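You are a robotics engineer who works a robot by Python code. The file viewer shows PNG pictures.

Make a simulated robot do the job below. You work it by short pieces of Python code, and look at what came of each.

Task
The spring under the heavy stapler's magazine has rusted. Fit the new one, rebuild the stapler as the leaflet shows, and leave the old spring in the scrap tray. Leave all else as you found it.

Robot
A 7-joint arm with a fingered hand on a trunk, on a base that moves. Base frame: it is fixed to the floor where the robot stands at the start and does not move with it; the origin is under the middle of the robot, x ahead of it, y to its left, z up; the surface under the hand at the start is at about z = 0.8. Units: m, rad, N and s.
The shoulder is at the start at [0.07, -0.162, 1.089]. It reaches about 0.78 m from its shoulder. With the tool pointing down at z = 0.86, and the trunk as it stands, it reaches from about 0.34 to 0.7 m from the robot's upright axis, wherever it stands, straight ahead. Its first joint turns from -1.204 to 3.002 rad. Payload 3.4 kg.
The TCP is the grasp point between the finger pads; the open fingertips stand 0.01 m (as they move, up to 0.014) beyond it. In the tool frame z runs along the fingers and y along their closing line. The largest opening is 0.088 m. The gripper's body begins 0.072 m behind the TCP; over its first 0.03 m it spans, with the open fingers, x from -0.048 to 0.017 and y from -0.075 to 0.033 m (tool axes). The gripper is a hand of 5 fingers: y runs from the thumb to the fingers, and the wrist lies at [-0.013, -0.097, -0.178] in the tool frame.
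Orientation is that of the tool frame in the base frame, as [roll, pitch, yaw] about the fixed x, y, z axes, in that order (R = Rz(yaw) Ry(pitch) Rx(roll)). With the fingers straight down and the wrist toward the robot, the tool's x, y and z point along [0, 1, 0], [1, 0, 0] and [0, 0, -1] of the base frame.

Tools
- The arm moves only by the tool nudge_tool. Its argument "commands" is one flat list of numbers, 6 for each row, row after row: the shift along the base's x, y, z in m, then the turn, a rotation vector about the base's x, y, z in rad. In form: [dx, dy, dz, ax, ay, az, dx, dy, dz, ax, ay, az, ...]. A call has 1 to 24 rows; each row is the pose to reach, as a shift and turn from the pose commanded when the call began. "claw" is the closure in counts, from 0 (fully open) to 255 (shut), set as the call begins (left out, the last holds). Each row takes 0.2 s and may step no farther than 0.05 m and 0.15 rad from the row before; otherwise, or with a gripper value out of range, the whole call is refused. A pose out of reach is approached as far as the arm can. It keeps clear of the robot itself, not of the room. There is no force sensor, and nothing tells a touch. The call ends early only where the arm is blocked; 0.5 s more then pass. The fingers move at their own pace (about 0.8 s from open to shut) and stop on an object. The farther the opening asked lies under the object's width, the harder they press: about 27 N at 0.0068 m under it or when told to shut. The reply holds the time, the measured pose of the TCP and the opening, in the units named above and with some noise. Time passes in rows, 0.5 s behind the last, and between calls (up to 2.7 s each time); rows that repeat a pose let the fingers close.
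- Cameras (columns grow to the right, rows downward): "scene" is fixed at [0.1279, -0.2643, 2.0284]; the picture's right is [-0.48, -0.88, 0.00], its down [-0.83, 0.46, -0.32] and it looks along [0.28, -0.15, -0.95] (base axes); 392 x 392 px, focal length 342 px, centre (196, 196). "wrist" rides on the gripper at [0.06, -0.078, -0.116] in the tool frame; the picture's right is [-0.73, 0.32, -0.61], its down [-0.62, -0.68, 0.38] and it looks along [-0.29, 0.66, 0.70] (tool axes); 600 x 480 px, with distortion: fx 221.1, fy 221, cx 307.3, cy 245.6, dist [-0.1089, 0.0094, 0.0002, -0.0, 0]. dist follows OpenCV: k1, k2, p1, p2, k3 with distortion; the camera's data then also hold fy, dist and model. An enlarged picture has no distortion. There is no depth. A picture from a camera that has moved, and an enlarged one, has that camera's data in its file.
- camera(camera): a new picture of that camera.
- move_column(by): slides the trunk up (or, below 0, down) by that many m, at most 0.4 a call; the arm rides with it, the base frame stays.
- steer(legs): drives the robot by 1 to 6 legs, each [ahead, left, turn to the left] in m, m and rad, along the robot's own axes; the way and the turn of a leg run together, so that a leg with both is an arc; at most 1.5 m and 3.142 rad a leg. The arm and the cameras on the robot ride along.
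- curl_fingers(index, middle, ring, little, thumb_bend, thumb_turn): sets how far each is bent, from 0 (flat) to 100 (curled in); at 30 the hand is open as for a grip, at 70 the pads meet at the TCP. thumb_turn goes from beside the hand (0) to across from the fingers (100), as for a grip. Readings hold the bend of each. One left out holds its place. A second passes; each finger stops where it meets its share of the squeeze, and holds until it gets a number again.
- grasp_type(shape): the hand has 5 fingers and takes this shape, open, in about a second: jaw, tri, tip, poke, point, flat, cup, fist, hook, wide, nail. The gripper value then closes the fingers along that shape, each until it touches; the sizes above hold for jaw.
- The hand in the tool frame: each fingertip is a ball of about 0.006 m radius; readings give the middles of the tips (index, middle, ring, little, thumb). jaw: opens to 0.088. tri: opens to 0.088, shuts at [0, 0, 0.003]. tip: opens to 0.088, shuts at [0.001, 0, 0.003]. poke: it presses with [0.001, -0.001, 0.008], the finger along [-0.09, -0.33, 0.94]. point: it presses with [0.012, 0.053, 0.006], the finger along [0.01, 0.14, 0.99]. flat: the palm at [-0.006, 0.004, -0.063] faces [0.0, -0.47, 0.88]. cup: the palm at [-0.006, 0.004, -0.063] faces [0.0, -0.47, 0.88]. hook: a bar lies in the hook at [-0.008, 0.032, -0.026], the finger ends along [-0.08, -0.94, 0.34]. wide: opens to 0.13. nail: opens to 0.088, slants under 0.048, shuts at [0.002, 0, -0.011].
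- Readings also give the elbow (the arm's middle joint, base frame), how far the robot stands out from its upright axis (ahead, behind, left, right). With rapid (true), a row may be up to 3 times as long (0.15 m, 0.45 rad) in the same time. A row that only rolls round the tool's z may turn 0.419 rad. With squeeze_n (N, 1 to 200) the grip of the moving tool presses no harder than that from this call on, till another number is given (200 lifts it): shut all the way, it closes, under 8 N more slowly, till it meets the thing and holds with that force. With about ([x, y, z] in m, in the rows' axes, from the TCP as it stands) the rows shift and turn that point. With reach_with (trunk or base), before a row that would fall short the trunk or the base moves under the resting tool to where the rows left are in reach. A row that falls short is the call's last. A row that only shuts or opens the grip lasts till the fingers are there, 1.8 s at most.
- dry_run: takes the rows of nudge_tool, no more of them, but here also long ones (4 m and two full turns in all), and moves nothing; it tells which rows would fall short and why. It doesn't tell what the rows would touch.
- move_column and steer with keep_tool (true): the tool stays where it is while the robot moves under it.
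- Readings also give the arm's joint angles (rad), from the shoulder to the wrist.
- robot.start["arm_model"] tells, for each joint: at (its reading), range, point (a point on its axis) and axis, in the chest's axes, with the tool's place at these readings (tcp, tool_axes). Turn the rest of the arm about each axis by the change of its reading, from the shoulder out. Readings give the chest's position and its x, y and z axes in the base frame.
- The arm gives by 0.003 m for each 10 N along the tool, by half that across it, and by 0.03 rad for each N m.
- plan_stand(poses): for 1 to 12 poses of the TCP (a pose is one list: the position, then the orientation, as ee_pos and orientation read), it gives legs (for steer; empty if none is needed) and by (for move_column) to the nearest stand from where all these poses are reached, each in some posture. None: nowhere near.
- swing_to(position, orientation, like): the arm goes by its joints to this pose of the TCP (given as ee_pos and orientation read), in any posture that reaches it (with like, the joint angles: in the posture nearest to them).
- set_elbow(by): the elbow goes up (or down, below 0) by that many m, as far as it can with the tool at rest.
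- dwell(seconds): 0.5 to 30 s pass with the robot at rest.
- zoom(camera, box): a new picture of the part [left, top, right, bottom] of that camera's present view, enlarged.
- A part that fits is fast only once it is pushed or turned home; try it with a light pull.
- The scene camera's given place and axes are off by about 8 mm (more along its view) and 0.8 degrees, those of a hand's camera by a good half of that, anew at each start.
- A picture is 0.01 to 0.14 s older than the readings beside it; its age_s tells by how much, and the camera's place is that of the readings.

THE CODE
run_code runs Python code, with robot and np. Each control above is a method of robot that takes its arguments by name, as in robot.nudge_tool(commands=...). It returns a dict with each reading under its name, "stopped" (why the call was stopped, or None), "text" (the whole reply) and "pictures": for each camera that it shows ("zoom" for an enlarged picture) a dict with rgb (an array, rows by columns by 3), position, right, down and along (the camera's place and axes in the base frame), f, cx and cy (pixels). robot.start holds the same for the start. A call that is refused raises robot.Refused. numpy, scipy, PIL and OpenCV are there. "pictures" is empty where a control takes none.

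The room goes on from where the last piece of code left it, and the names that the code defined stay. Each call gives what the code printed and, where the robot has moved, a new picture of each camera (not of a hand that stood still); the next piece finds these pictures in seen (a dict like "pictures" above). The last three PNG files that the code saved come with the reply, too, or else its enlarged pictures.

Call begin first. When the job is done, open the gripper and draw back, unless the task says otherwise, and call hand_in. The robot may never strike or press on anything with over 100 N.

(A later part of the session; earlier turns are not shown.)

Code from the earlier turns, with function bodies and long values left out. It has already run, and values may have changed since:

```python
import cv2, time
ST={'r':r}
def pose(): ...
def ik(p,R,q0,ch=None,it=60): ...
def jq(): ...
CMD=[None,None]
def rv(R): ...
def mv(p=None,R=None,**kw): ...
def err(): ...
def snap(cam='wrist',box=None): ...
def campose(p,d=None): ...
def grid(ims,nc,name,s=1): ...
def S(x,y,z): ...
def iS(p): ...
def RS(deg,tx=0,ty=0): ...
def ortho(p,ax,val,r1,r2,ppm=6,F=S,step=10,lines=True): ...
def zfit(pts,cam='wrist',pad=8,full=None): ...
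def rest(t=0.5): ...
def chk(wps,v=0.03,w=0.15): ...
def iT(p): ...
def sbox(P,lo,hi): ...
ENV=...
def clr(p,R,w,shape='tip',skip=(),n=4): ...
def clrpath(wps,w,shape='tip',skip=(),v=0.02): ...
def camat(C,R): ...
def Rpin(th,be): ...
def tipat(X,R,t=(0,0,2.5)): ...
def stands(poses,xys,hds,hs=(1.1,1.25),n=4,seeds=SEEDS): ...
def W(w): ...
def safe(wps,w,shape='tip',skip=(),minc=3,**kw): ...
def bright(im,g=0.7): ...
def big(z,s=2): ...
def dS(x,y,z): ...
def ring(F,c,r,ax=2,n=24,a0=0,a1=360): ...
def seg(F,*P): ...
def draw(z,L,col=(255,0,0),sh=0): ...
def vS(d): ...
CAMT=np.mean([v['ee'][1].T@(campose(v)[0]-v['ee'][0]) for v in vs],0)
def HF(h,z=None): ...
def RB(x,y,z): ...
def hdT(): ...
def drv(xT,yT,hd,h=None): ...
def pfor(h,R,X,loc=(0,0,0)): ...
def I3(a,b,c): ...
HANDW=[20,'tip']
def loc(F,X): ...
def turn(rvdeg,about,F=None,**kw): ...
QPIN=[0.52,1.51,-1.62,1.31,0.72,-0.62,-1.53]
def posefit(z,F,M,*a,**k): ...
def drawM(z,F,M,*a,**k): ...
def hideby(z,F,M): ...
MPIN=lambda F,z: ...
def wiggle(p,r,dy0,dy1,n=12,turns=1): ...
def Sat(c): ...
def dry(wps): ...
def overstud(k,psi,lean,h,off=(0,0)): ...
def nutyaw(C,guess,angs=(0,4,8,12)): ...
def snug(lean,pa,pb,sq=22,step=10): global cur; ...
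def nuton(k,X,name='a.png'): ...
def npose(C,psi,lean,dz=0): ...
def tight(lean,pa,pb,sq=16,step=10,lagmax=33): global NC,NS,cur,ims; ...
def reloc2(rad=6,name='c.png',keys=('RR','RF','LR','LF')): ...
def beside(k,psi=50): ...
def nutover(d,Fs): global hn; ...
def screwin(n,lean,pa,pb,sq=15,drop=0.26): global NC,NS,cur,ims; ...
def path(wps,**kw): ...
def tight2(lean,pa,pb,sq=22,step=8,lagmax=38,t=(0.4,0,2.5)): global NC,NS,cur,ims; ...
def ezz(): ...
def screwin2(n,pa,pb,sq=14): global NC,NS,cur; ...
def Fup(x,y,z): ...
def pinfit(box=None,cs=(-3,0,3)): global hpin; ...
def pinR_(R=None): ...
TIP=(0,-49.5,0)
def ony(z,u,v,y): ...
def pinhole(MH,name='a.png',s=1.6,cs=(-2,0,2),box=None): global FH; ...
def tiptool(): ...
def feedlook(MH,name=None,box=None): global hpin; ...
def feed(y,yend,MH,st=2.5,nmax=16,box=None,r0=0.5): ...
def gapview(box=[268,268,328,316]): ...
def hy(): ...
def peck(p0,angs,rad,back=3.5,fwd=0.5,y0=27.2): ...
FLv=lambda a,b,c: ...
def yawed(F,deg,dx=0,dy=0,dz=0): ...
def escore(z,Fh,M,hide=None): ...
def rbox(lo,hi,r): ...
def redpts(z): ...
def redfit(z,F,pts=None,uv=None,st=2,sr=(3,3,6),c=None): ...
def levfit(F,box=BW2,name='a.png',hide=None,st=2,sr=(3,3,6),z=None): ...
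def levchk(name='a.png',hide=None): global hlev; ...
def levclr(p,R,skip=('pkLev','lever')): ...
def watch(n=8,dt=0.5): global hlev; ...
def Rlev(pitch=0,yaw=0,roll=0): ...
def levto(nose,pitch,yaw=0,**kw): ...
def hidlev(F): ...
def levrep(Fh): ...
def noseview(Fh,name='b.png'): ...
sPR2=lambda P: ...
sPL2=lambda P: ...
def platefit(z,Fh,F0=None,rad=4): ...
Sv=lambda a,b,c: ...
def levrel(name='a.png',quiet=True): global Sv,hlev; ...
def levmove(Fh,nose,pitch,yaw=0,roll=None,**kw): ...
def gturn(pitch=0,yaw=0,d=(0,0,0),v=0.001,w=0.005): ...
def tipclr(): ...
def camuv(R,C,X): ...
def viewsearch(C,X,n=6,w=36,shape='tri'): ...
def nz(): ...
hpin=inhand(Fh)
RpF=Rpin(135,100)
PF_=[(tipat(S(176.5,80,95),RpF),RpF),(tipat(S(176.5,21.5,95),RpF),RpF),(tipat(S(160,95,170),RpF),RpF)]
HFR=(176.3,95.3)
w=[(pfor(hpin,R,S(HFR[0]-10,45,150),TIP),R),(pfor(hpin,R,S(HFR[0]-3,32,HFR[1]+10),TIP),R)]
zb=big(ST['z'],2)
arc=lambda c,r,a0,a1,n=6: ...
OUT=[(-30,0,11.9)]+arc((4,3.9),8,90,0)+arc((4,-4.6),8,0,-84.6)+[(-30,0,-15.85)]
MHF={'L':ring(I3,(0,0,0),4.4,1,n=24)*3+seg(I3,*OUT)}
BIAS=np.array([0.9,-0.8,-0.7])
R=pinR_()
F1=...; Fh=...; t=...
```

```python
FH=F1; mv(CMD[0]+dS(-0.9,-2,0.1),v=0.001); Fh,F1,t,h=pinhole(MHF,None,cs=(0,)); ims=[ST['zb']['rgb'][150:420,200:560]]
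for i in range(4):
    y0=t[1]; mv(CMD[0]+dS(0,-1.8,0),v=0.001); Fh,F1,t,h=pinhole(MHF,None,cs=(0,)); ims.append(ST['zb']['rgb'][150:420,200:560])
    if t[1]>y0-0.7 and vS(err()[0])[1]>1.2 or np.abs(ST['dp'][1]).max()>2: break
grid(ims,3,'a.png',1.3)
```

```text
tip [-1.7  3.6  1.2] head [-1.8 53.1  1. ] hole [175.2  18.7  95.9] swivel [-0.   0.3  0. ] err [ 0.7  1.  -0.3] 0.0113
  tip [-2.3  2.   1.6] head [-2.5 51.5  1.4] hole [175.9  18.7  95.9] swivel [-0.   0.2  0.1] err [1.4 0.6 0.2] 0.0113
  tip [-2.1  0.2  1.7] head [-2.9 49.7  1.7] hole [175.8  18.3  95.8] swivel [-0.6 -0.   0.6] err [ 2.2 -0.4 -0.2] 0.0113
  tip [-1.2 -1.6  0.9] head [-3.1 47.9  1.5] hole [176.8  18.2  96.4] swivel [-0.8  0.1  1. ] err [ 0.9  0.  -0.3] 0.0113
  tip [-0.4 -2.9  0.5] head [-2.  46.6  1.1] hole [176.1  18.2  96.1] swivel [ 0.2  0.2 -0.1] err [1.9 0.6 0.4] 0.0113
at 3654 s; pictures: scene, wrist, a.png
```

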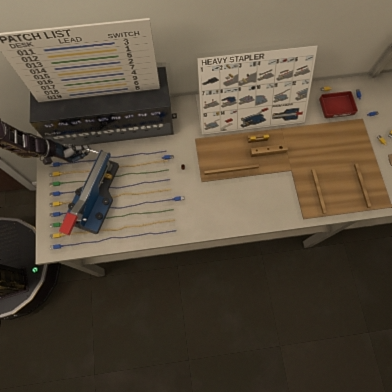

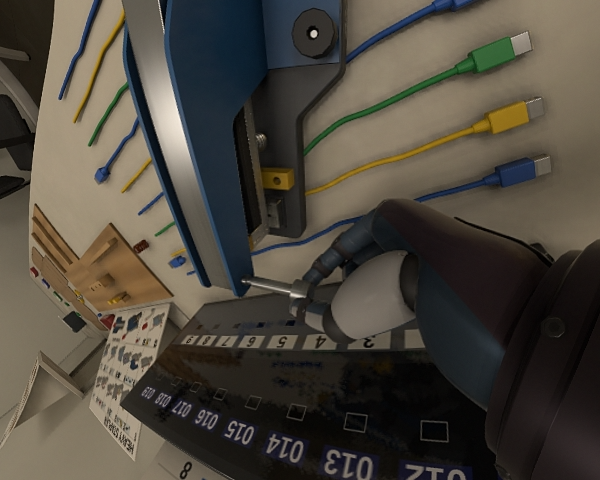

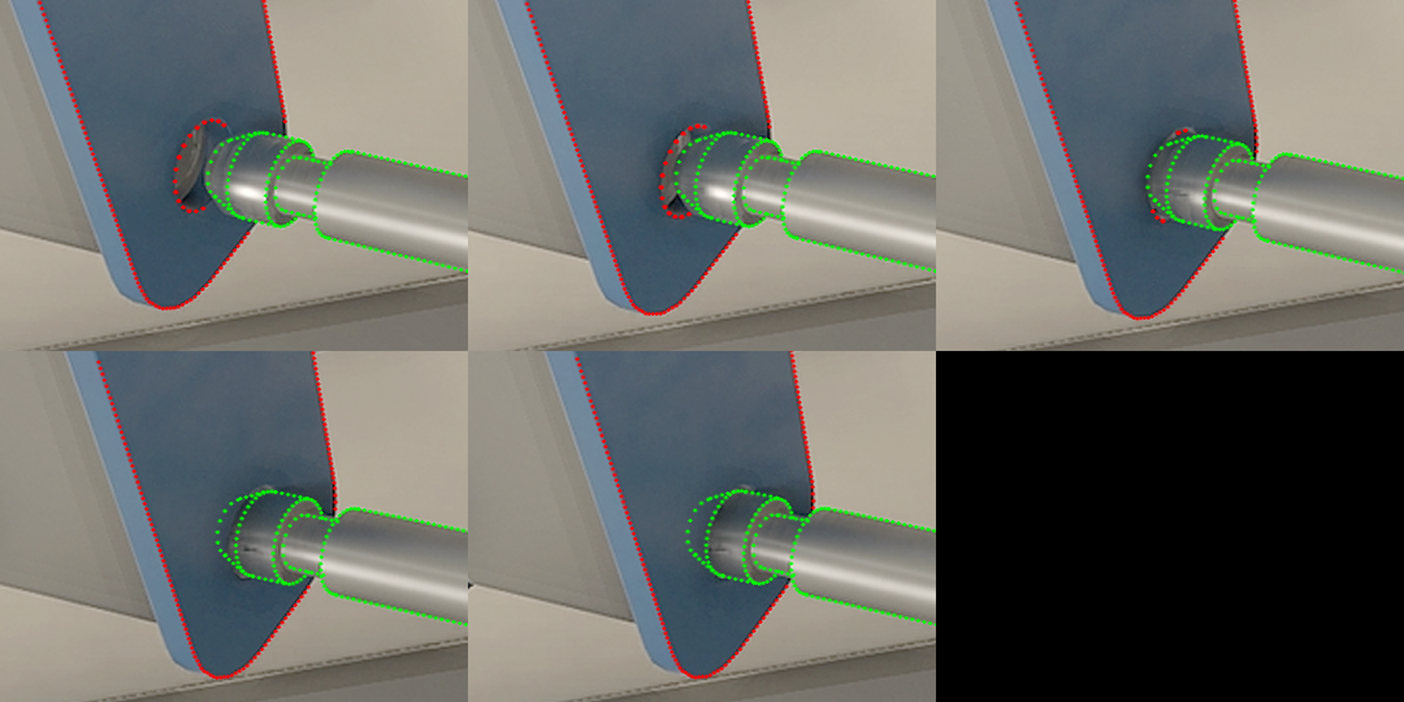

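```python
mv(CMD[0]+dS(1.0,0,-0.6),v=0.001); y=feedlook(MHF); y=feed(y,30,MHF,st=2.3)
```

```text
head [-1.9 45.7  0.5] tip [-0.8 -3.7  1. ] slip [-0.1  0.1  0.   0.  -0.1 -1.3] err [ 1.4 -0.7  0.6] 0.0113
  head [-3.3 44.5  1. ] tip [-2.7 -5.   2.2] slip [-0.1  0.1  0.1  0.3  0.  -2.2] err [ 1.7 -0.4 -1.7] 0.0113
  head [-1.1 41.7  0.4] tip [-0.9 -7.8  1. ] slip [-0.  -0.2 -0.   1.1  0.  -1.7] err [ 2.3  0.6 -0. ] 0.0113
  head [-2.5 39.7  1.2] tip [-1.8 -9.8  1.1] slip [-0.1 -0.2 -0.   0.7 -0.  -0.8] err [ 1.   0.6 -0. ] 0.0113
  head [-1.6 37.7  0.2] tip [ -1.2 -11.8   0.2] slip [ 0.1 -0.   0.1  1.1  0.  -1.1] err [ 0.5  2.4 -1. ] 0.0113
  head [-1.1 37.7 -0.1] tip [ -1.2 -11.8   0.2] slip [ 0.2  0.8  0.2  1.5  0.  -1.8] err [ 1.2  3.1 -1.8] 0.0113
  held back
  head [-0.8 37.7 -0.1] tip [ -1.4 -11.8   0.2] slip [ 0.2  0.6  0.1  2.  -0.  -2. ] err [ 1.7  3.4 -1.8] 0.0108
  held back
  head [-0.8 37.8  0.2] tip [ -1.5 -11.7   0.3] slip [ 0.3  0.3 -0.2  2.2 -0.  -1.8] err [ 2.7  1.6 -0.7] 0.0107
  head [ 0.1 37.2 -1.5] tip [ -0.4 -12.2  -0.2] slip [ 0.4  0.8  0.   1.5  0.1 -3.1] err [ 0.3  5.9 -2. ] 0.0107
  held back
  head [-1.  37.8 -0.1] tip [ -1.6 -11.7   0.3] slip [ 0.5  0.6 -0.1  2.  -0.1 -2.1] err [ 1.1  5.3 -0.9] 0.0107
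  held back
  head [-1.1 37.9 -0.1] tip [ -1.7 -11.6   0.5] slip [ 0.4  0.8 -0.1  2.2 -0.1 -2.3] err [ 2.1  4.6 -0.7] 0.0107
  held back
at 3683 s; pictures: scene, wrist, a.png
```

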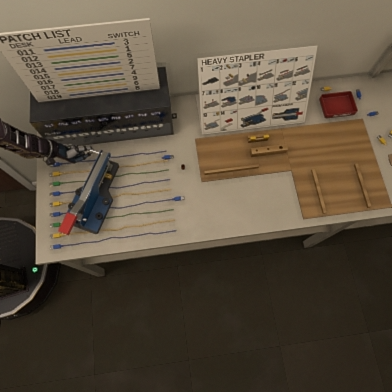

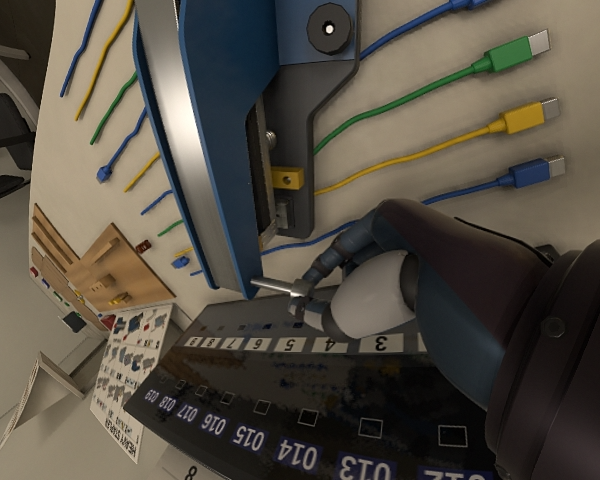

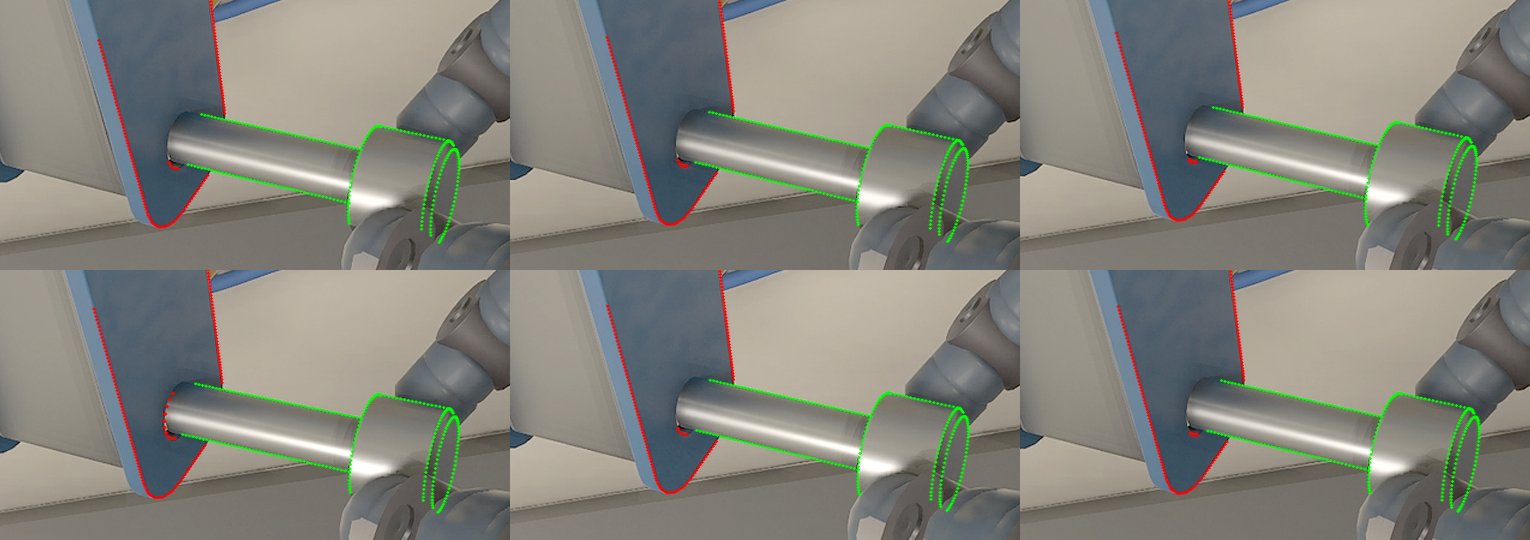

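```python
mv(CMD[0]+dS(0,4.5,0),v=0.0015); y=feedlook(MHF); print(iS(FH(0,0,0)))
Fh,F1,t,h=pinhole(MHF,None,cs=(-2,0,2)); FH=F1
mv(CMD[0]+dS(0,1.2,0),v=0.001)
turn((0,0,-5),FH(-1,-8,0),S,v=0.001,w=0.01); y=feedlook(MHF,'a.png')
```

```text
head [-1.9 37.7  1. ] tip [ -1.5 -11.8  -0.6] slip [-0.2 -1.1 -0.9  1.7 -0.   0.6] err [ 1.5 -0.2  0.4] 0.0107
[175.5174  18.4568  95.5148]
  tip [ -1.3 -11.7  -0.8] head [-1.9 37.7  1. ] hole [175.2  18.8  95.6] swivel [1.6 0.1 1. ] err [ 1.5 -0.2  0.4] 0.0107
  head [ 2.  39.4  0.4] tip [-1.8 -9.9 -0.5] slip [ 0.3  0.5  0.4 -0.3  0.  -1.3] err [ 0.7 -0.2 -0.6] 0.011
at 3687 s; pictures: scene, wrist, a.png
```

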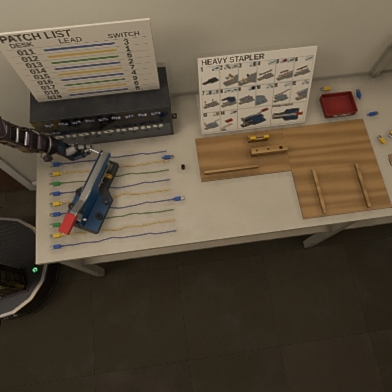

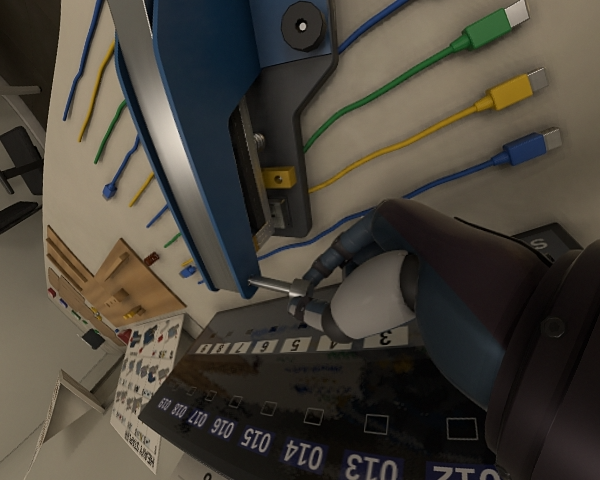

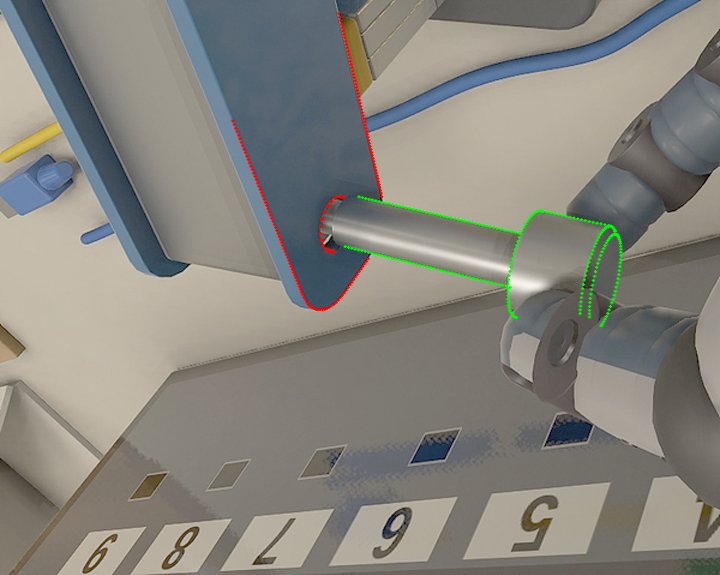

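```python
turn((0,0,-2),FH(-1,-8,0),S,v=0.001,w=0.01); mv(CMD[0]+dS(1.0,0,0.5),v=0.001); y=feedlook(MHF); ims=[ST['zb']['rgb'][90:360,170:680]]
for i in range(3):
    mv(CMD[0]+dS(-0.15,-1.6,0),v=0.001); y2=feedlook(MHF); ims.append(ST['zb']['rgb'][90:360,170:680])
    if vS(err()[0])[1]>2.2: break
grid(ims,2,'a.png',1.3)
```

```text
head [ 5.5 39.4 -0.2] tip [-0.7 -9.7  0.2] slip [ 0.3  0.9  0.6 -0.3 -0.1 -3.1] err [ 2.2  0.2 -0.8] 0.0106
  head [ 4.2 38.7  0.5] tip [ -1.7 -10.5   1.7] slip [ 0.3  1.   0.7 -0.9 -0.  -3.7] err [ 2.  -0.5 -1.3] 0.0106
  head [ 5.  37.8  0.4] tip [ -1.5 -11.2   1.7] slip [ 0.3  1.1  0.6 -0.3 -0.1 -4. ] err [ 1.2  1.4 -0.9] 0.0106
  head [ 4.8 37.7  0.2] tip [ -1.5 -11.4   1.5] slip [ 0.4  1.3  0.6 -0.5 -0.1 -4. ] err [ 1.3  2.7 -1.1] 0.0106
at 3691 s; pictures: scene, wrist, a.png
```

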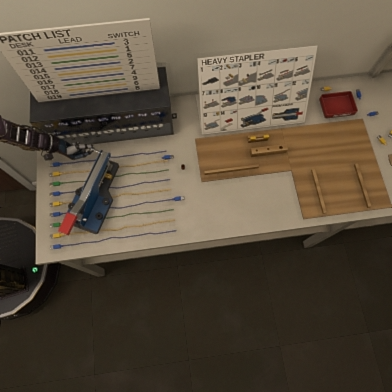

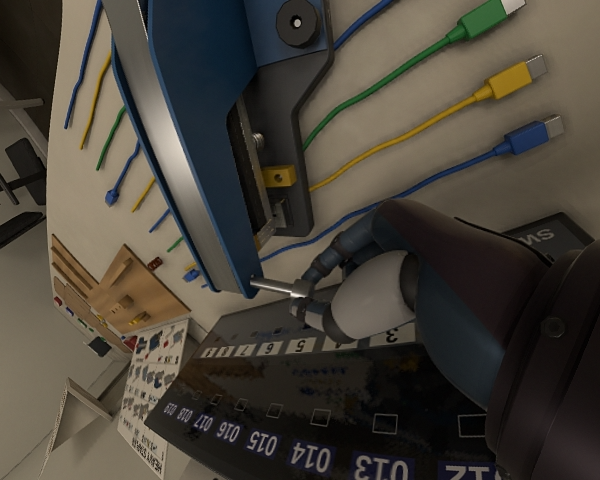

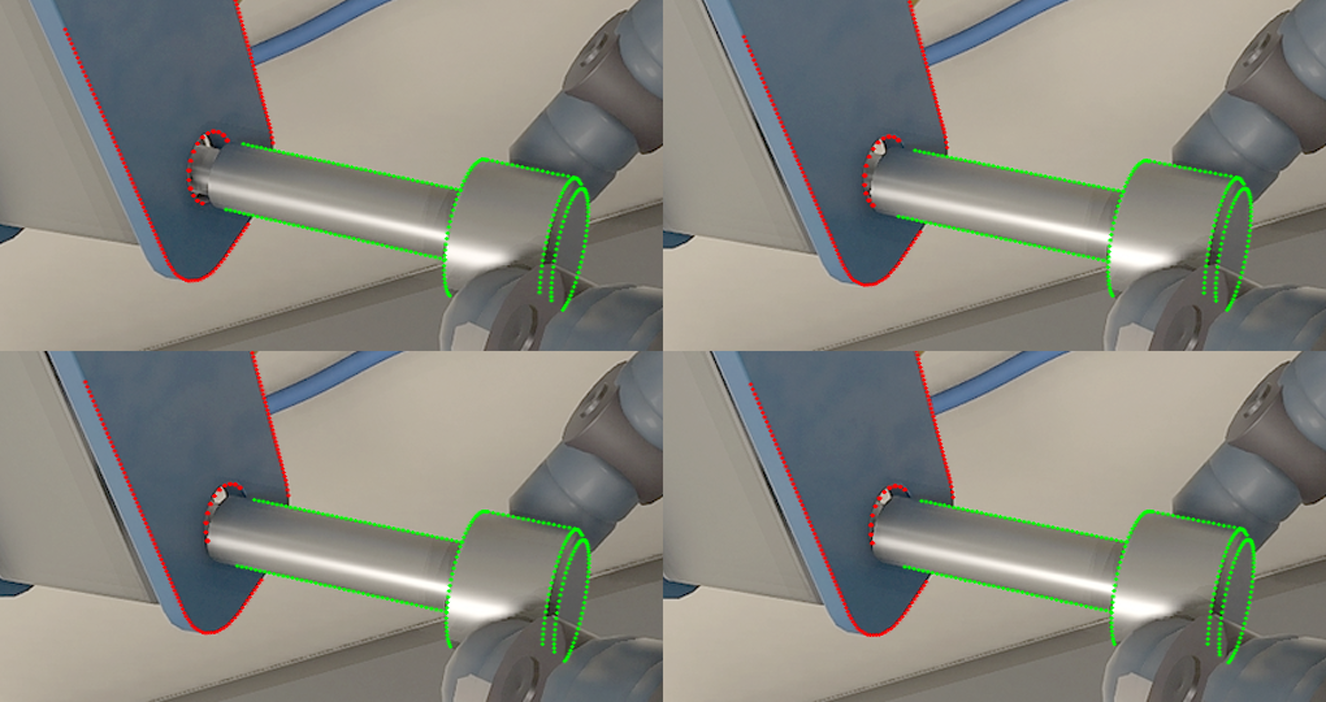

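```python
def holeview(s=32):
    f=snap(); z=zfit([FH(a,0,b) for a in (-10,13) for b in (-13,13)],full=f,pad=2); ST['z']=z
    Fp=HF(hpin,z); F1,x=posefit(z,FH,{'L':seg(I3,*OUT)},(1,0.3,1),0.05,rad=2,hide=hideby(z,Fp,MPIN(Fp,z)))
    im=ortho(z,'y',0,(-8,8),(-8,8),s,step=2,F=F1); c=loc(F1,campose(z)[0]); print('cam',c.round(),'fit',x.round(1)); cv2.circle(im,(8*s,8*s),int(4.4*s),(255,0,0),1); return im
mv(CMD[0]+dS(0,1.8,0),v=0.001); grid([holeview(40)],1,'a.png'); print(vS(err()[0]))
```

```text
cam [-98.  88.  94.] fit [-0.6 -0.6  1.2 -0.  -0.  -0. ]
[ 0.3  1.1 -1.6]
at 3691 s; pictures: scene, wrist, a.png
```

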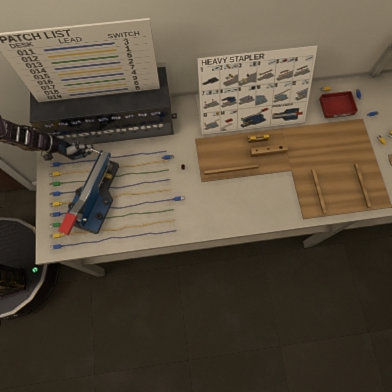

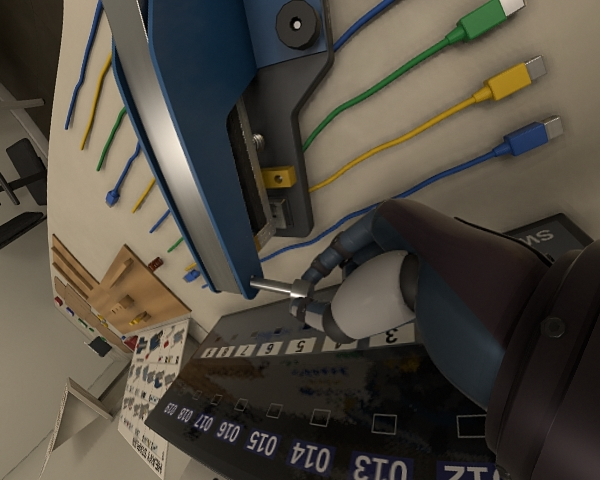

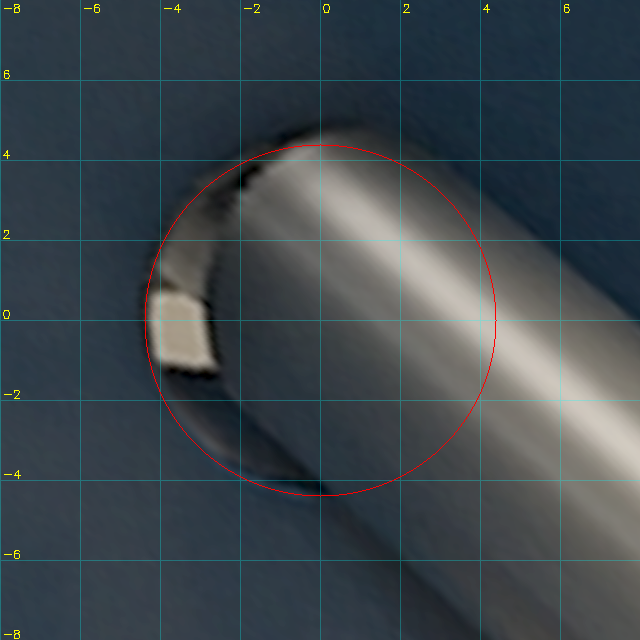

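```python
mv(CMD[0]+dS(0,1.2,0),v=0.001); turn((0,0,3),FH(0,-8,0),S,v=0.001,w=0.01); mv(CMD[0]+dS(0,0,-1.5),v=0.001); ims=[holeview(30)]; y=feedlook(MHF)
mv(CMD[0]+dS(0,-1.4,0),v=0.001); ims.append(holeview(30)); y=feedlook(MHF)
mv(CMD[0]+dS(0,-1.4,0),v=0.001); ims.append(holeview(30)); y=feedlook(MHF); grid(ims,3,'a.png')
```

```text
cam [-103.   86.   93.] fit [ 0.6 -0.  -0.5 -0.  -0.  -0. ]
  head [ 3.2 37.6 -0.9] tip [ -0.3 -11.8  -0.4] slip [ 0.2  0.6  0.5 -0.8  0.  -3. ] err [1.5 0.9 0.2] 0.0106
cam [-104.   84.   93.] fit [-0.1 -0.3  1.2 -0.   0.   0. ]
  head [ 1.9 37.3 -0.3] tip [ -1.5 -12.1   0.2] slip [ 0.2  0.7  0.5 -0.8 -0.  -3.1] err [1.9 0.8 1.1] 0.0106
cam [-104.   84.   93.] fit [-0.2 -0.3  1.2 -0.   0.   0. ]
  head [ 2.1 37.3 -0.7] tip [ -1.5 -12.    0.2] slip [ 0.2  0.8  0.6 -0.8 -0.  -3.5] err [2.  2.  0.6] 0.0106
at 3695 s; pictures: scene, wrist, a.png
```

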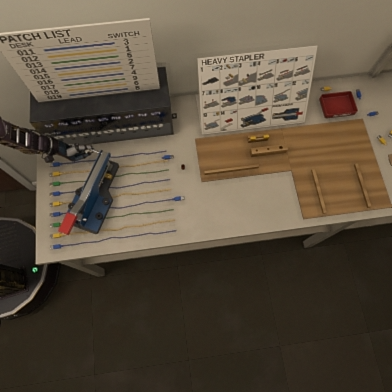

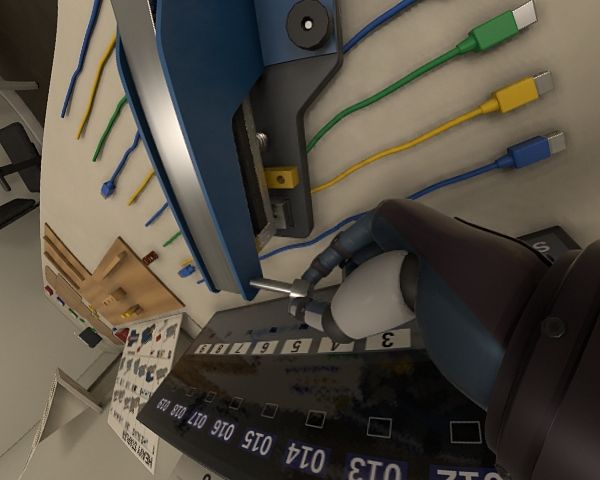

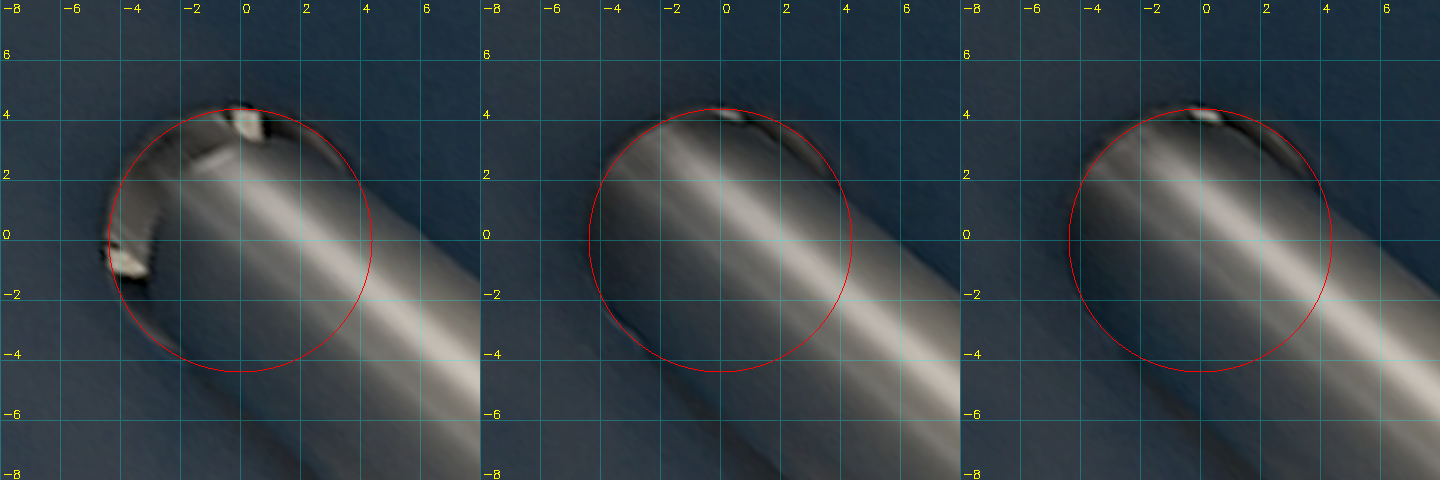

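```python
mv(CMD[0]+dS(0,1.8,0),v=0.001); mv(CMD[0]+dS(0.8,0,1.0),v=0.001); ims=[holeview(30)]; y=feedlook(MHF)
mv(CMD[0]+dS(0,-1.3,0),v=0.001); ims.append(holeview(30)); y=feedlook(MHF)
mv(CMD[0]+dS(0,-1.3,0),v=0.001); ims.append(holeview(30)); y=feedlook(MHF); grid(ims,3,'a.png')
```

```text
cam [-104.   85.   95.] fit [ 0.6 -0.1  1.1 -0.   0.   0. ]
  head [ 1.6 37.6  1.1] tip [ -2.  -11.7   0.6] slip [ 0.1  0.4  0.3 -0.1  0.1 -1.9] err [0.2 0.2 0.3] 0.0106
cam [-102.   83.   93.] fit [-1.3 -0.7  1.3 -0.   0.   0. ]
  head [ 2.7 36.  -0.2] tip [ -1.3 -13.3  -0.2] slip [ 0.1  0.3  0.4 -0.   0.  -2.6] err [ 1.1  0.2 -0.5] 0.0106
cam [-103.   82.   93.] fit [-0.4 -0.6  1.2 -0.  -0.   0. ]
  head [ 1.8 34.5 -0.1] tip [ -1.4 -14.9  -0.1] slip [ 0.1  0.3  0.4 -0.8 -0.1 -2.3] err [ 0.4  0.  -0.8] 0.0106
at 3698 s; pictures: scene, wrist, a.png
```

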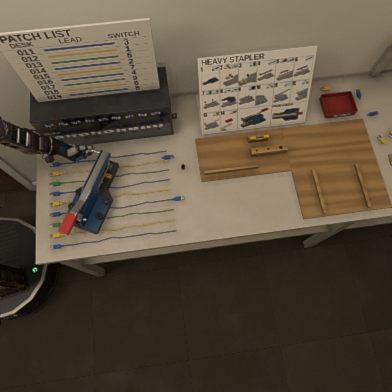

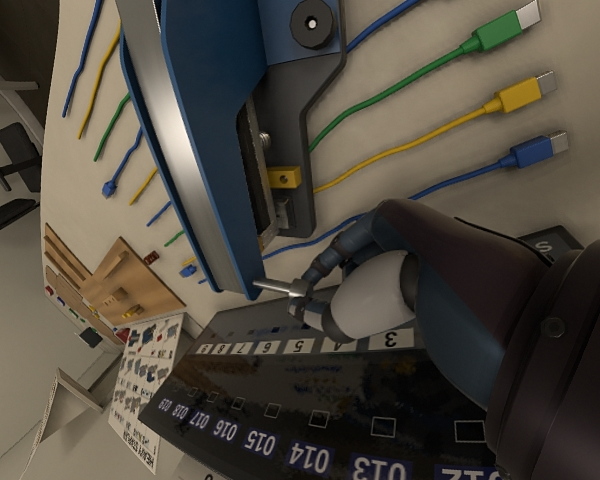

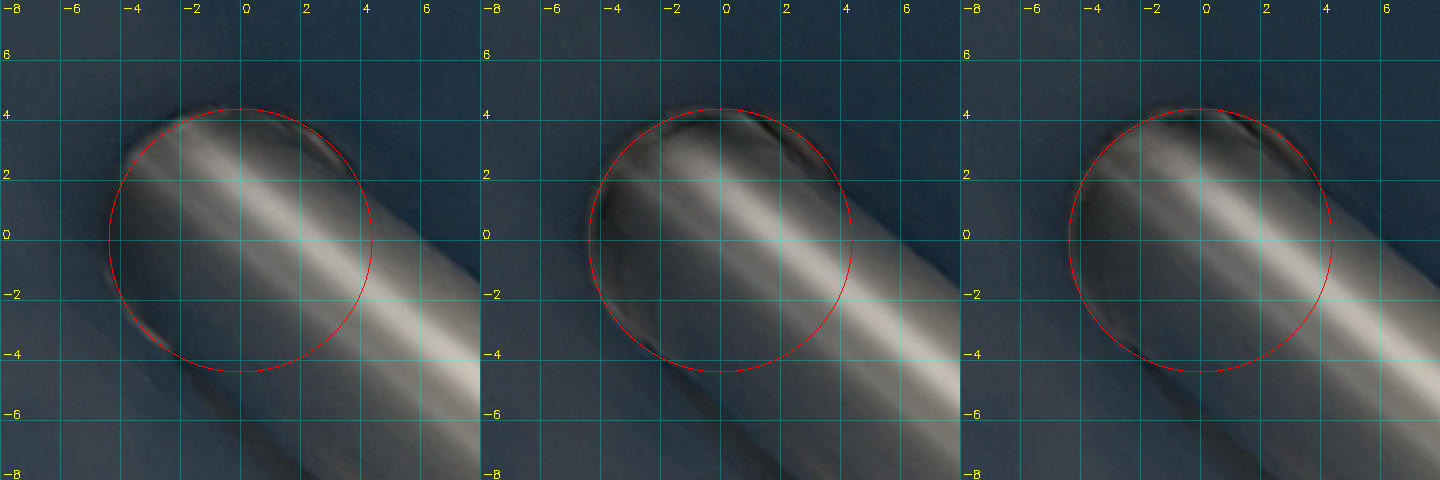

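```python
turn((0,0,3.2),FH(0,-1.5,0),S,v=0.001,w=0.01); y=feedlook(MHF)
def feed2(y,yend,st=2.0,r=0.5,nmax=16,lim=2.2):
    ims=[]
    for i in range(nmax):
        if y<=yend: break
        s=min(st,max(1.0,y-yend+0.3)); wiggle(CMD[0].copy(),r,0,-s,n=8,turns=1); y=feedlook(MHF); ims.append(ST['zb']['rgb'][90:360,170:680])
        if vS(err()[0])[1]>lim: print('  held'); break
    grid(ims[-6:],3,'a.png'); return y
y=feed2(y,12)
```

```text
head [ 0.6 34.5  0.5] tip [ -0.7 -15.    0.2] slip [ 0.1  0.3  0.3  0.4  0.1 -2.2] err [ 1.5 -0.9 -0. ] 0.0106
  head [ 0.3 31.8  0.3] tip [ -1.1 -17.6  -0.4] slip [ 0.1  0.2  0.3  0.6  0.1 -1.8] err [-0.3 -0.3 -0.9] 0.0106
  head [ 0.1 30.3 -0.1] tip [ -1.  -19.2  -0.5] slip [-0.   0.3  0.3  0.1  0.  -2. ] err [-0.1 -0.  -0.7] 0.0106
  head [ 1.  28.5 -0.6] tip [ -0.9 -20.9  -0.5] slip [ 0.1  0.5  0.4  0.8 -0.1 -2.9] err [ 1.1  1.  -0.8] 0.0106
  head [ 0.8 26.6  0.2] tip [ -0.5 -22.9  -0.3] slip [ 0.1  0.5  0.4  0.4 -0.  -2.1] err [ 0.5  1.3 -0.1] 0.0106
  head [ 0.3 24.3  0.4] tip [ -1.3 -25.2   0.4] slip [ 0.1  0.5  0.4  0.4 -0.  -2.6] err [1.4 0.1 0.3] 0.0106
  head [ 0.2 22.5  0.4] tip [ -0.7 -27.   -0. ] slip [ 0.1  0.5  0.4 -0.1 -0.  -2. ] err [ 0.5  1.4 -0.8] 0.0106
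  head [-0.6 20.4  0.3] tip [ -1.7 -29.1   0.3] slip [ 0.   0.5  0.4 -0.   0.1 -2.5] err [ 0.4  0.3 -0. ] 0.0106
  head [ 0.1 18.3 -0.4] tip [ -1.1 -31.2  -0.3] slip [ 0.   0.5  0.4  0.1 -0.1 -2.6] err [-0.4  0.8 -0.9] 0.0106
  head [-0.9 16.9  1.1] tip [ -2.4 -32.6   1.2] slip [ 0.1  0.5  0.4  0.4  0.  -2.7] err [1.1 0.7 0.4] 0.0106
  head [ 0.1 14.3  0.3] tip [ -0.9 -35.2   0.1] slip [ 0.1  0.5  0.4 -0.1  0.  -2.2] err [ 0.4  0.4 -0. ] 0.0106
  head [ 0.4 12.5  0.3] tip [ -1.2 -37.    0. ] slip [ 0.1  0.5  0.4  0.7  0.1 -2.4] err [-0.3 -0.9 -0. ] 0.0106
  head [ 0.8 11.1 -0.1] tip [ -1.  -38.4  -0.3] slip [ 0.1  0.5  0.3  0.9  0.  -2.5] err [ 2.4 -0.8 -1.5] 0.0106
at 3720 s; pictures: scene, wrist, a.png
```

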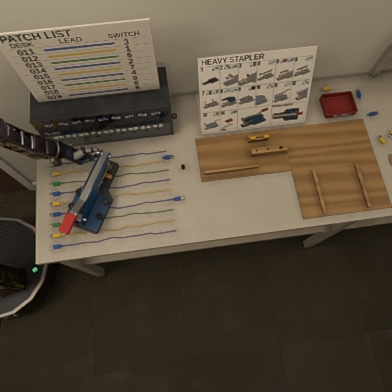

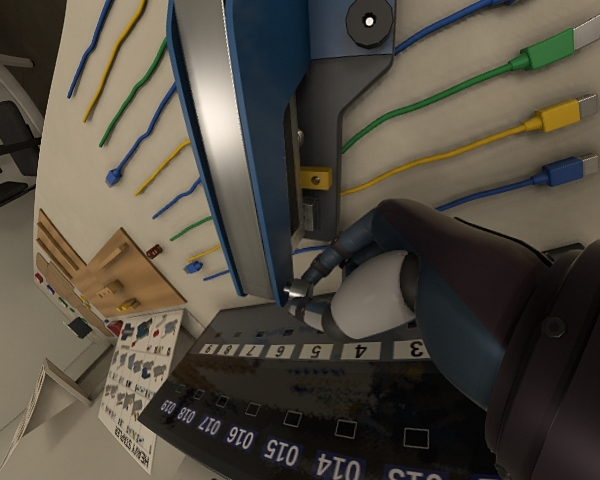

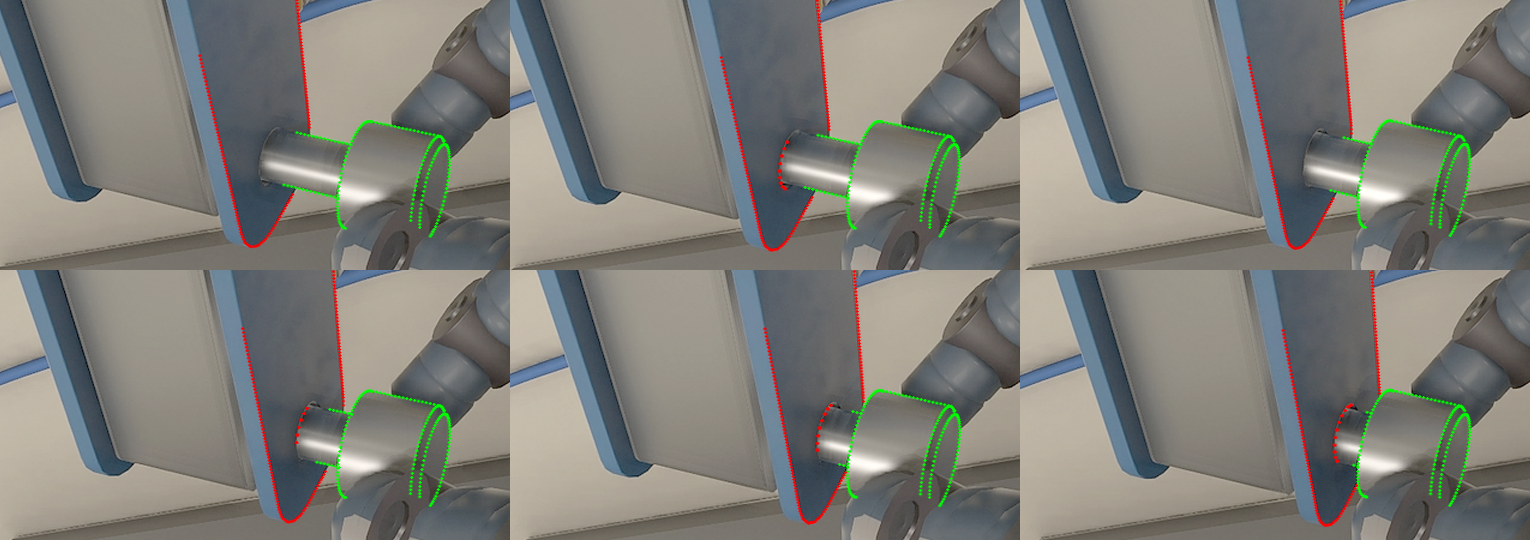

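```python
mv(CMD[0]+dS(-0.7,0,0),v=0.001); y=feed2(y,6.2,st=1.5,r=0.6,nmax=5,lim=2.0)
```

```text
head [0.1 9.9 0.1] tip [ -1.  -39.6   0.2] slip [ 0.   0.5  0.4 -0.   0.  -2.6] err [ 2.1  1.  -1.2] 0.0106
  head [0.  8.2 0.1] tip [ -1.2 -41.3   0.3] slip [ 0.1  0.6  0.4  0.1  0.  -2.7] err [ 2.4 -1.  -0.9] 0.0106
  head [1.  7.4 0.5] tip [  0.1 -42.1   0.1] slip [ 0.2  0.8  0.3 -0.  -0.  -2.1] err [ 0.5  0.7 -1. ] 0.0106
  head [0.7 7.4 0.6] tip [  0.3 -42.1   0.3] slip [ 0.2  1.1  0.4 -0.6 -0.  -1.9] err [ 0.1  1.9 -1. ] 0.0106
  head [-0.4  7.2 -0.5] tip [ -0.2 -42.3   0.1] slip [ 0.2  1.1  0.4 -1.6 -0.1 -2.7] err [ 0.6  2.4 -0.6] 0.0106
  held
at 3729 s; pictures: scene, wrist, a.png
```

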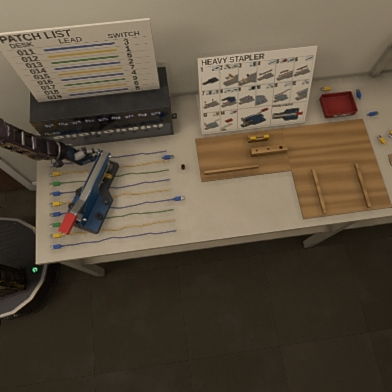

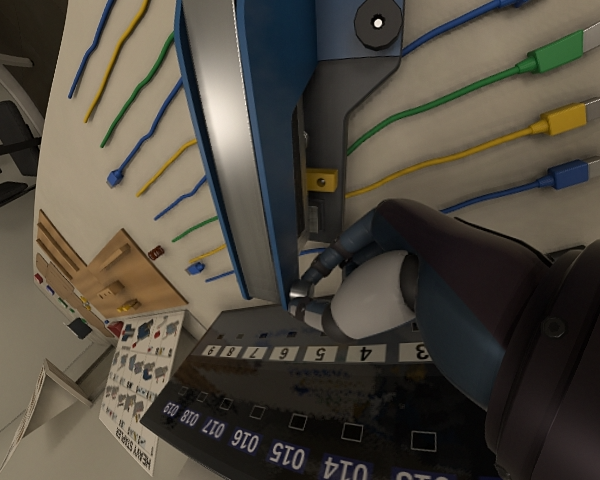

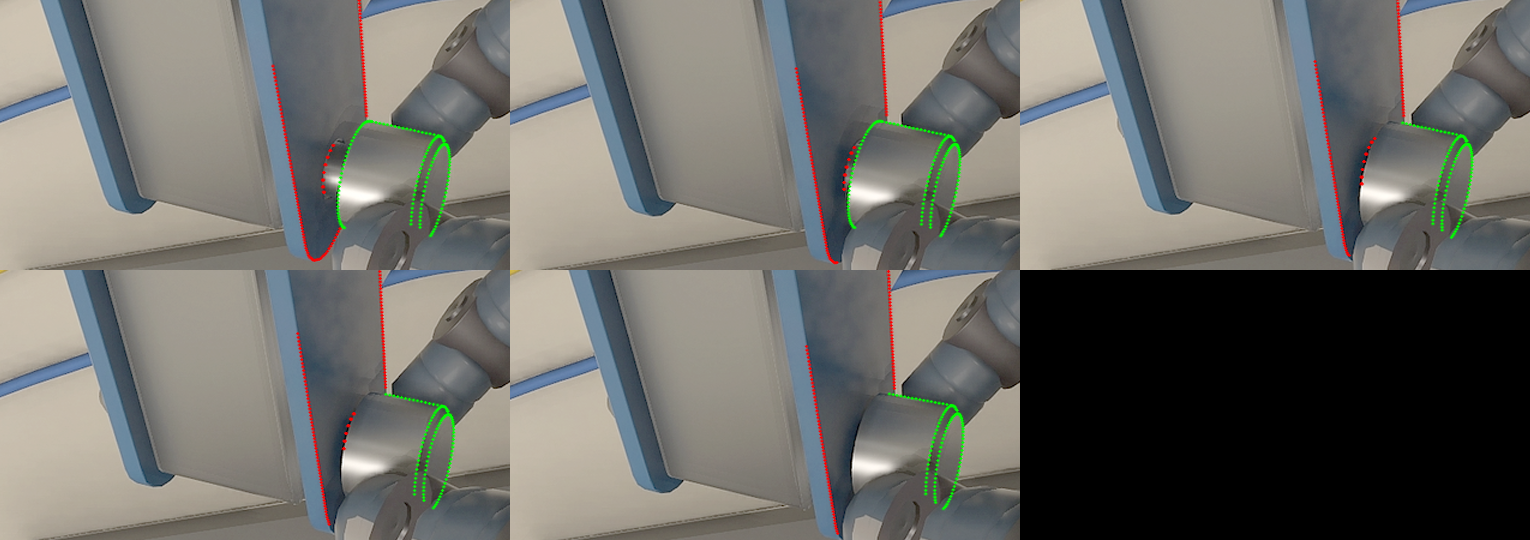

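```python
mv(CMD[0]+dS(0,2.0,0),v=0.001); mv(claw=W(27),hold=1); HANDW[0]=27; mv(CMD[0]+dS(0,18,0),v=0.004)
ENV['pinFs']=lambda P:np.minimum(sbox(P,(168,16,87),(184.5,28.5,103.5)),sbox(P,(172,-28,91),(180.5,-15,99.5)))
w=[(CMD[0]+dS(-10,10,55),None),(S(150,-20,175),RpF),(S(150,-92,150),RpF)]; print(chk(w),clrpath(w,27),iS(w[-1][0]+RpF@CAMT)); safe(w,27,v=0.02); rest()
f=snap(); z=zfit([S(160,-35,95),S(195,35,107),S(160,35,95),S(195,-35,107)],full=f,pad=2); z2=zfit([S(-80,-35,52),S(-40,35,52),S(-80,35,52),S(-40,-35,52)],full=f,pad=2); print(iS(campose(z)[0]))
grid([ortho(z,'z',95,(155,200),(-35,35),12,step=5),ortho(z2,'z',52,(-85,-40),(-35,35),12,step=5)],2,'a.png'); print(reloc2(6))
```

```text
(0.712, 1.004, array([-0.12,  1.5 , -1.66,  0.91, -0.62, -0.27,  0.57])) (8.5, 'wrist', 'plateL') [ 41.7063 -55.6137 242.8478]
[ 45.0453 -54.9373 243.1211]
fit2d [ 3.66  3.34 -5.19] [ 0.6  4.5 -0.1 -0.5 -7.4 -3.8  6.9 -0.3]
[ 3.6564  3.3442 -5.1896]
at 3737 s; pictures: scene, wrist, a.png, c.png
```

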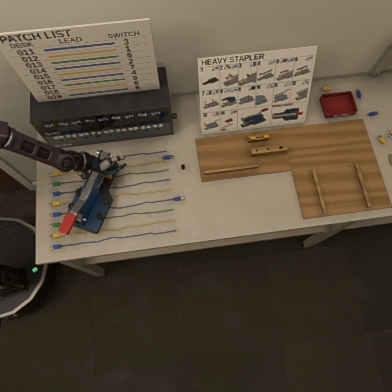

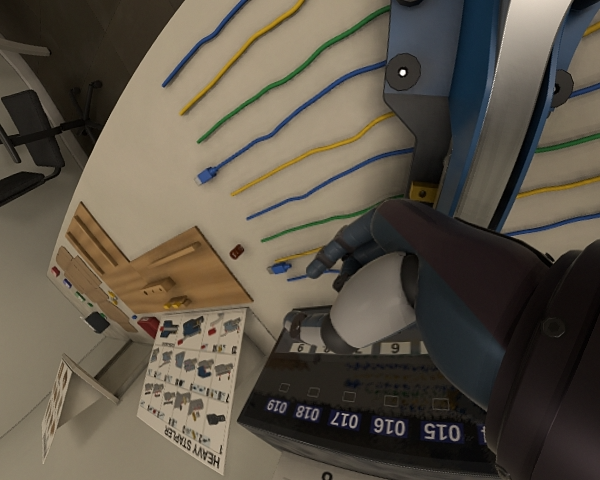

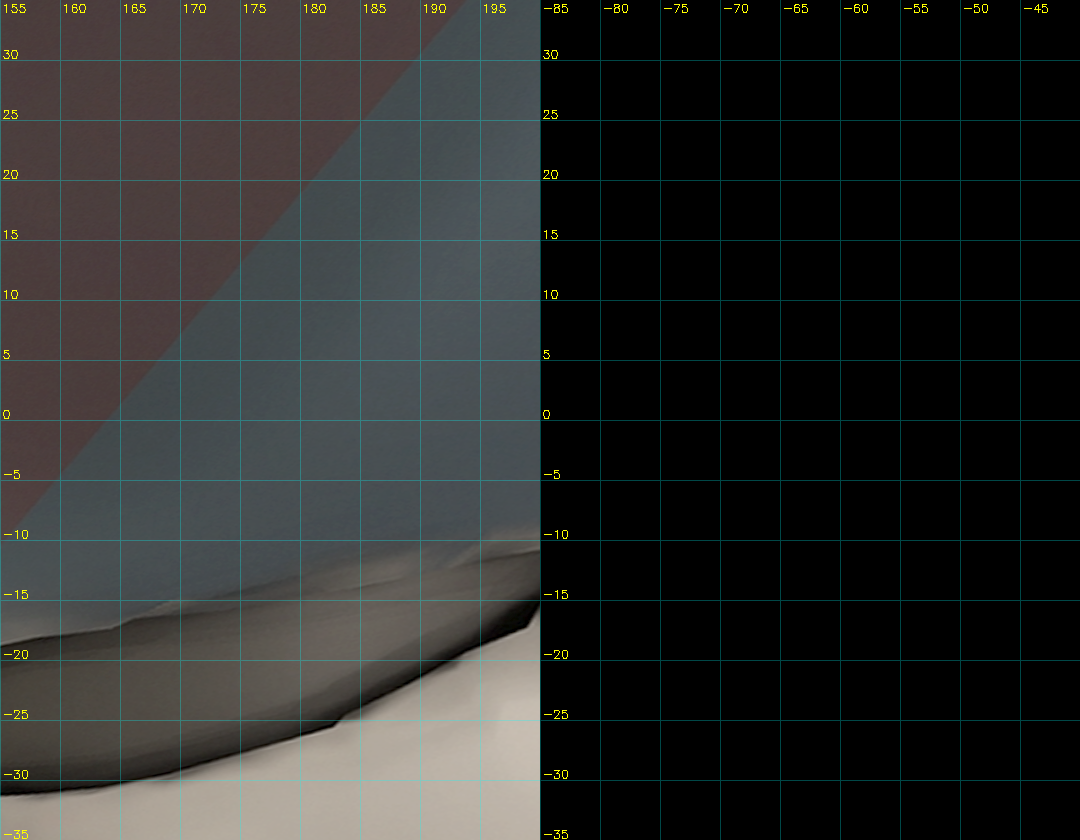

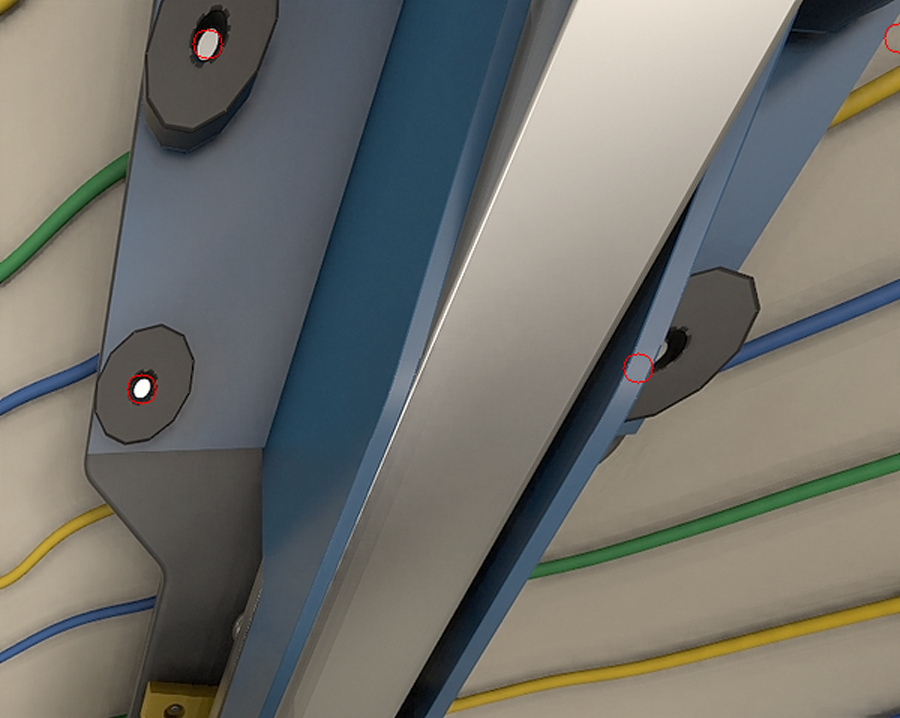

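```python
def viewsearch2(C,X,n=6,w=27,shape='tip',txs=range(-60,21,20),psis=range(-80,61,20),tys=(-40,-20,0,20,40)):
    out=[]; q0=jq()
    for psi in psis:
        for tx in txs:
            for ty in tys:
                R=RS(psi,tx,ty); u,v=camuv(R,C,X)
                if not(110<u<270 and 130<v<380 or 270<=u<400 and 90<v<175): continue
                p=camat(C,R); k=clr(p,R,w,shape,n=1)[0]
                if k[0]<8: continue
                q,e,m=ik(p,R,q0,it=40)
                if e<2e-3 and m>0.15: out.append((round(float(np.abs(q-q0).max()),2),psi,tx,ty,int(u),int(v),k,round(float(m),2),iS(p).round().tolist()))
    out.sort()
    for o in out[:n]: print(o)
    return out
print(jq()); o=viewsearch2(S(110,19,280),S(176,19,95)); print(); o=viewsearch2(S(-60,22,280),S(-61,20,52))
```

```text
[ 0.457  1.531 -2.276  0.946 -0.642 -0.293  0.632]
(1.03, 60, -60, 0, 283, 121, (9.4, 'wrist', 'plateL'), 0.62, [199.0, -62.0, 196.0])
(1.31, -80, 20, -20, 201, 286, (8.8, 'wrist', 'lever'), 0.8, [108.0, -18.0, 137.0])
(1.51, -40, 20, -20, 226, 338, (12.7, 'wrist', 'plateR'), 0.17, [169.0, -32.0, 155.0])
(1.56, -60, 20, -20, 218, 309, (8.8, 'wrist', 'lever'), 0.68, [138.0, -30.0, 144.0])
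(1.57, -80, 20, -40, 266, 339, (9.2, 'wrist', 'lever'), 0.71, [154.0, -17.0, 144.0])
(2.22, -60, 0, -20, 115, 366, (8.8, 'wrist', 'lever'), 0.8, [133.0, -74.0, 169.0])

(1.26, 0, 0, 0, 115, 367, (9.8, 'wrist', 'lever'), 0.19, [13.0, -39.0, 167.0])
(1.34, 60, -40, 20, 249, 192, (8.8, 'wrist', 'lever'), 0.79, [-15.0, -34.0, 152.0])
(1.37, 60, -60, 20, 272, 106, (11.8, 'wrist', 'lever'), 0.7, [-13.0, -72.0, 177.0])
(1.39, 20, 0, 0, 114, 368, (12.8, 'wrist', 'lever'), 0.24, [29.0, -11.0, 167.0])
(1.44, 60, -20, 20, 235, 269, (8.8, 'wrist', 'lever'), 0.33, [-16.0, 9.0, 140.0])
(1.48, 20, -20, 40, 243, 187, (9.0, 'wrist', 'lever'), 0.57, [-59.0, -54.0, 154.0])
at 3737 s; pictures: none, as the robot has not moved
```

```python
IT=np.array(ST['r']['fingertips'][0])*1000; print(IT)
for be in (105,120):
    R=Rpin(135,be); w=[(S(140,20,185),RpF),(S(40,90,170),R),(tipat(S(-61.3,60,70),R,IT),R),(tipat(S(-61.3,42,52),R,IT),R),(tipat(S(-61.3,33,52),R,IT),R)]
    print(be,chk(w),clrpath(w[:-1],27),clr(*w[-1],27,n=5))
```

```text
[-0.5 20.4  2.7]
105 (0.235, 0.956, array([-0.38,  1.43, -1.59,  1.71, -0.29, -1.09,  0.19])) (7.4, 'index', 'pinRs') [(-1.6, 'index', 'pinRs'), (11.4, 'index', 'plateL'), (15.4, 'index', 'mag'), (18.1, 'thumb', 'plateL'), (21.2, 'thumb', 'lever')]
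120 (0.467, 0.969, array([-0.32,  1.53, -1.58,  1.74, -0.11, -0.82, -0.11])) (7.4, 'index', 'pinRs') [(-1.6, 'index', 'pinRs'), (11.4, 'index', 'plateL'), (14.4, 'thumb', 'plateL'), (15.4, 'index', 'mag'), (20.7, 'thumb', 'lever')]
at 3737 s; pictures: none, as the robot has not moved
```

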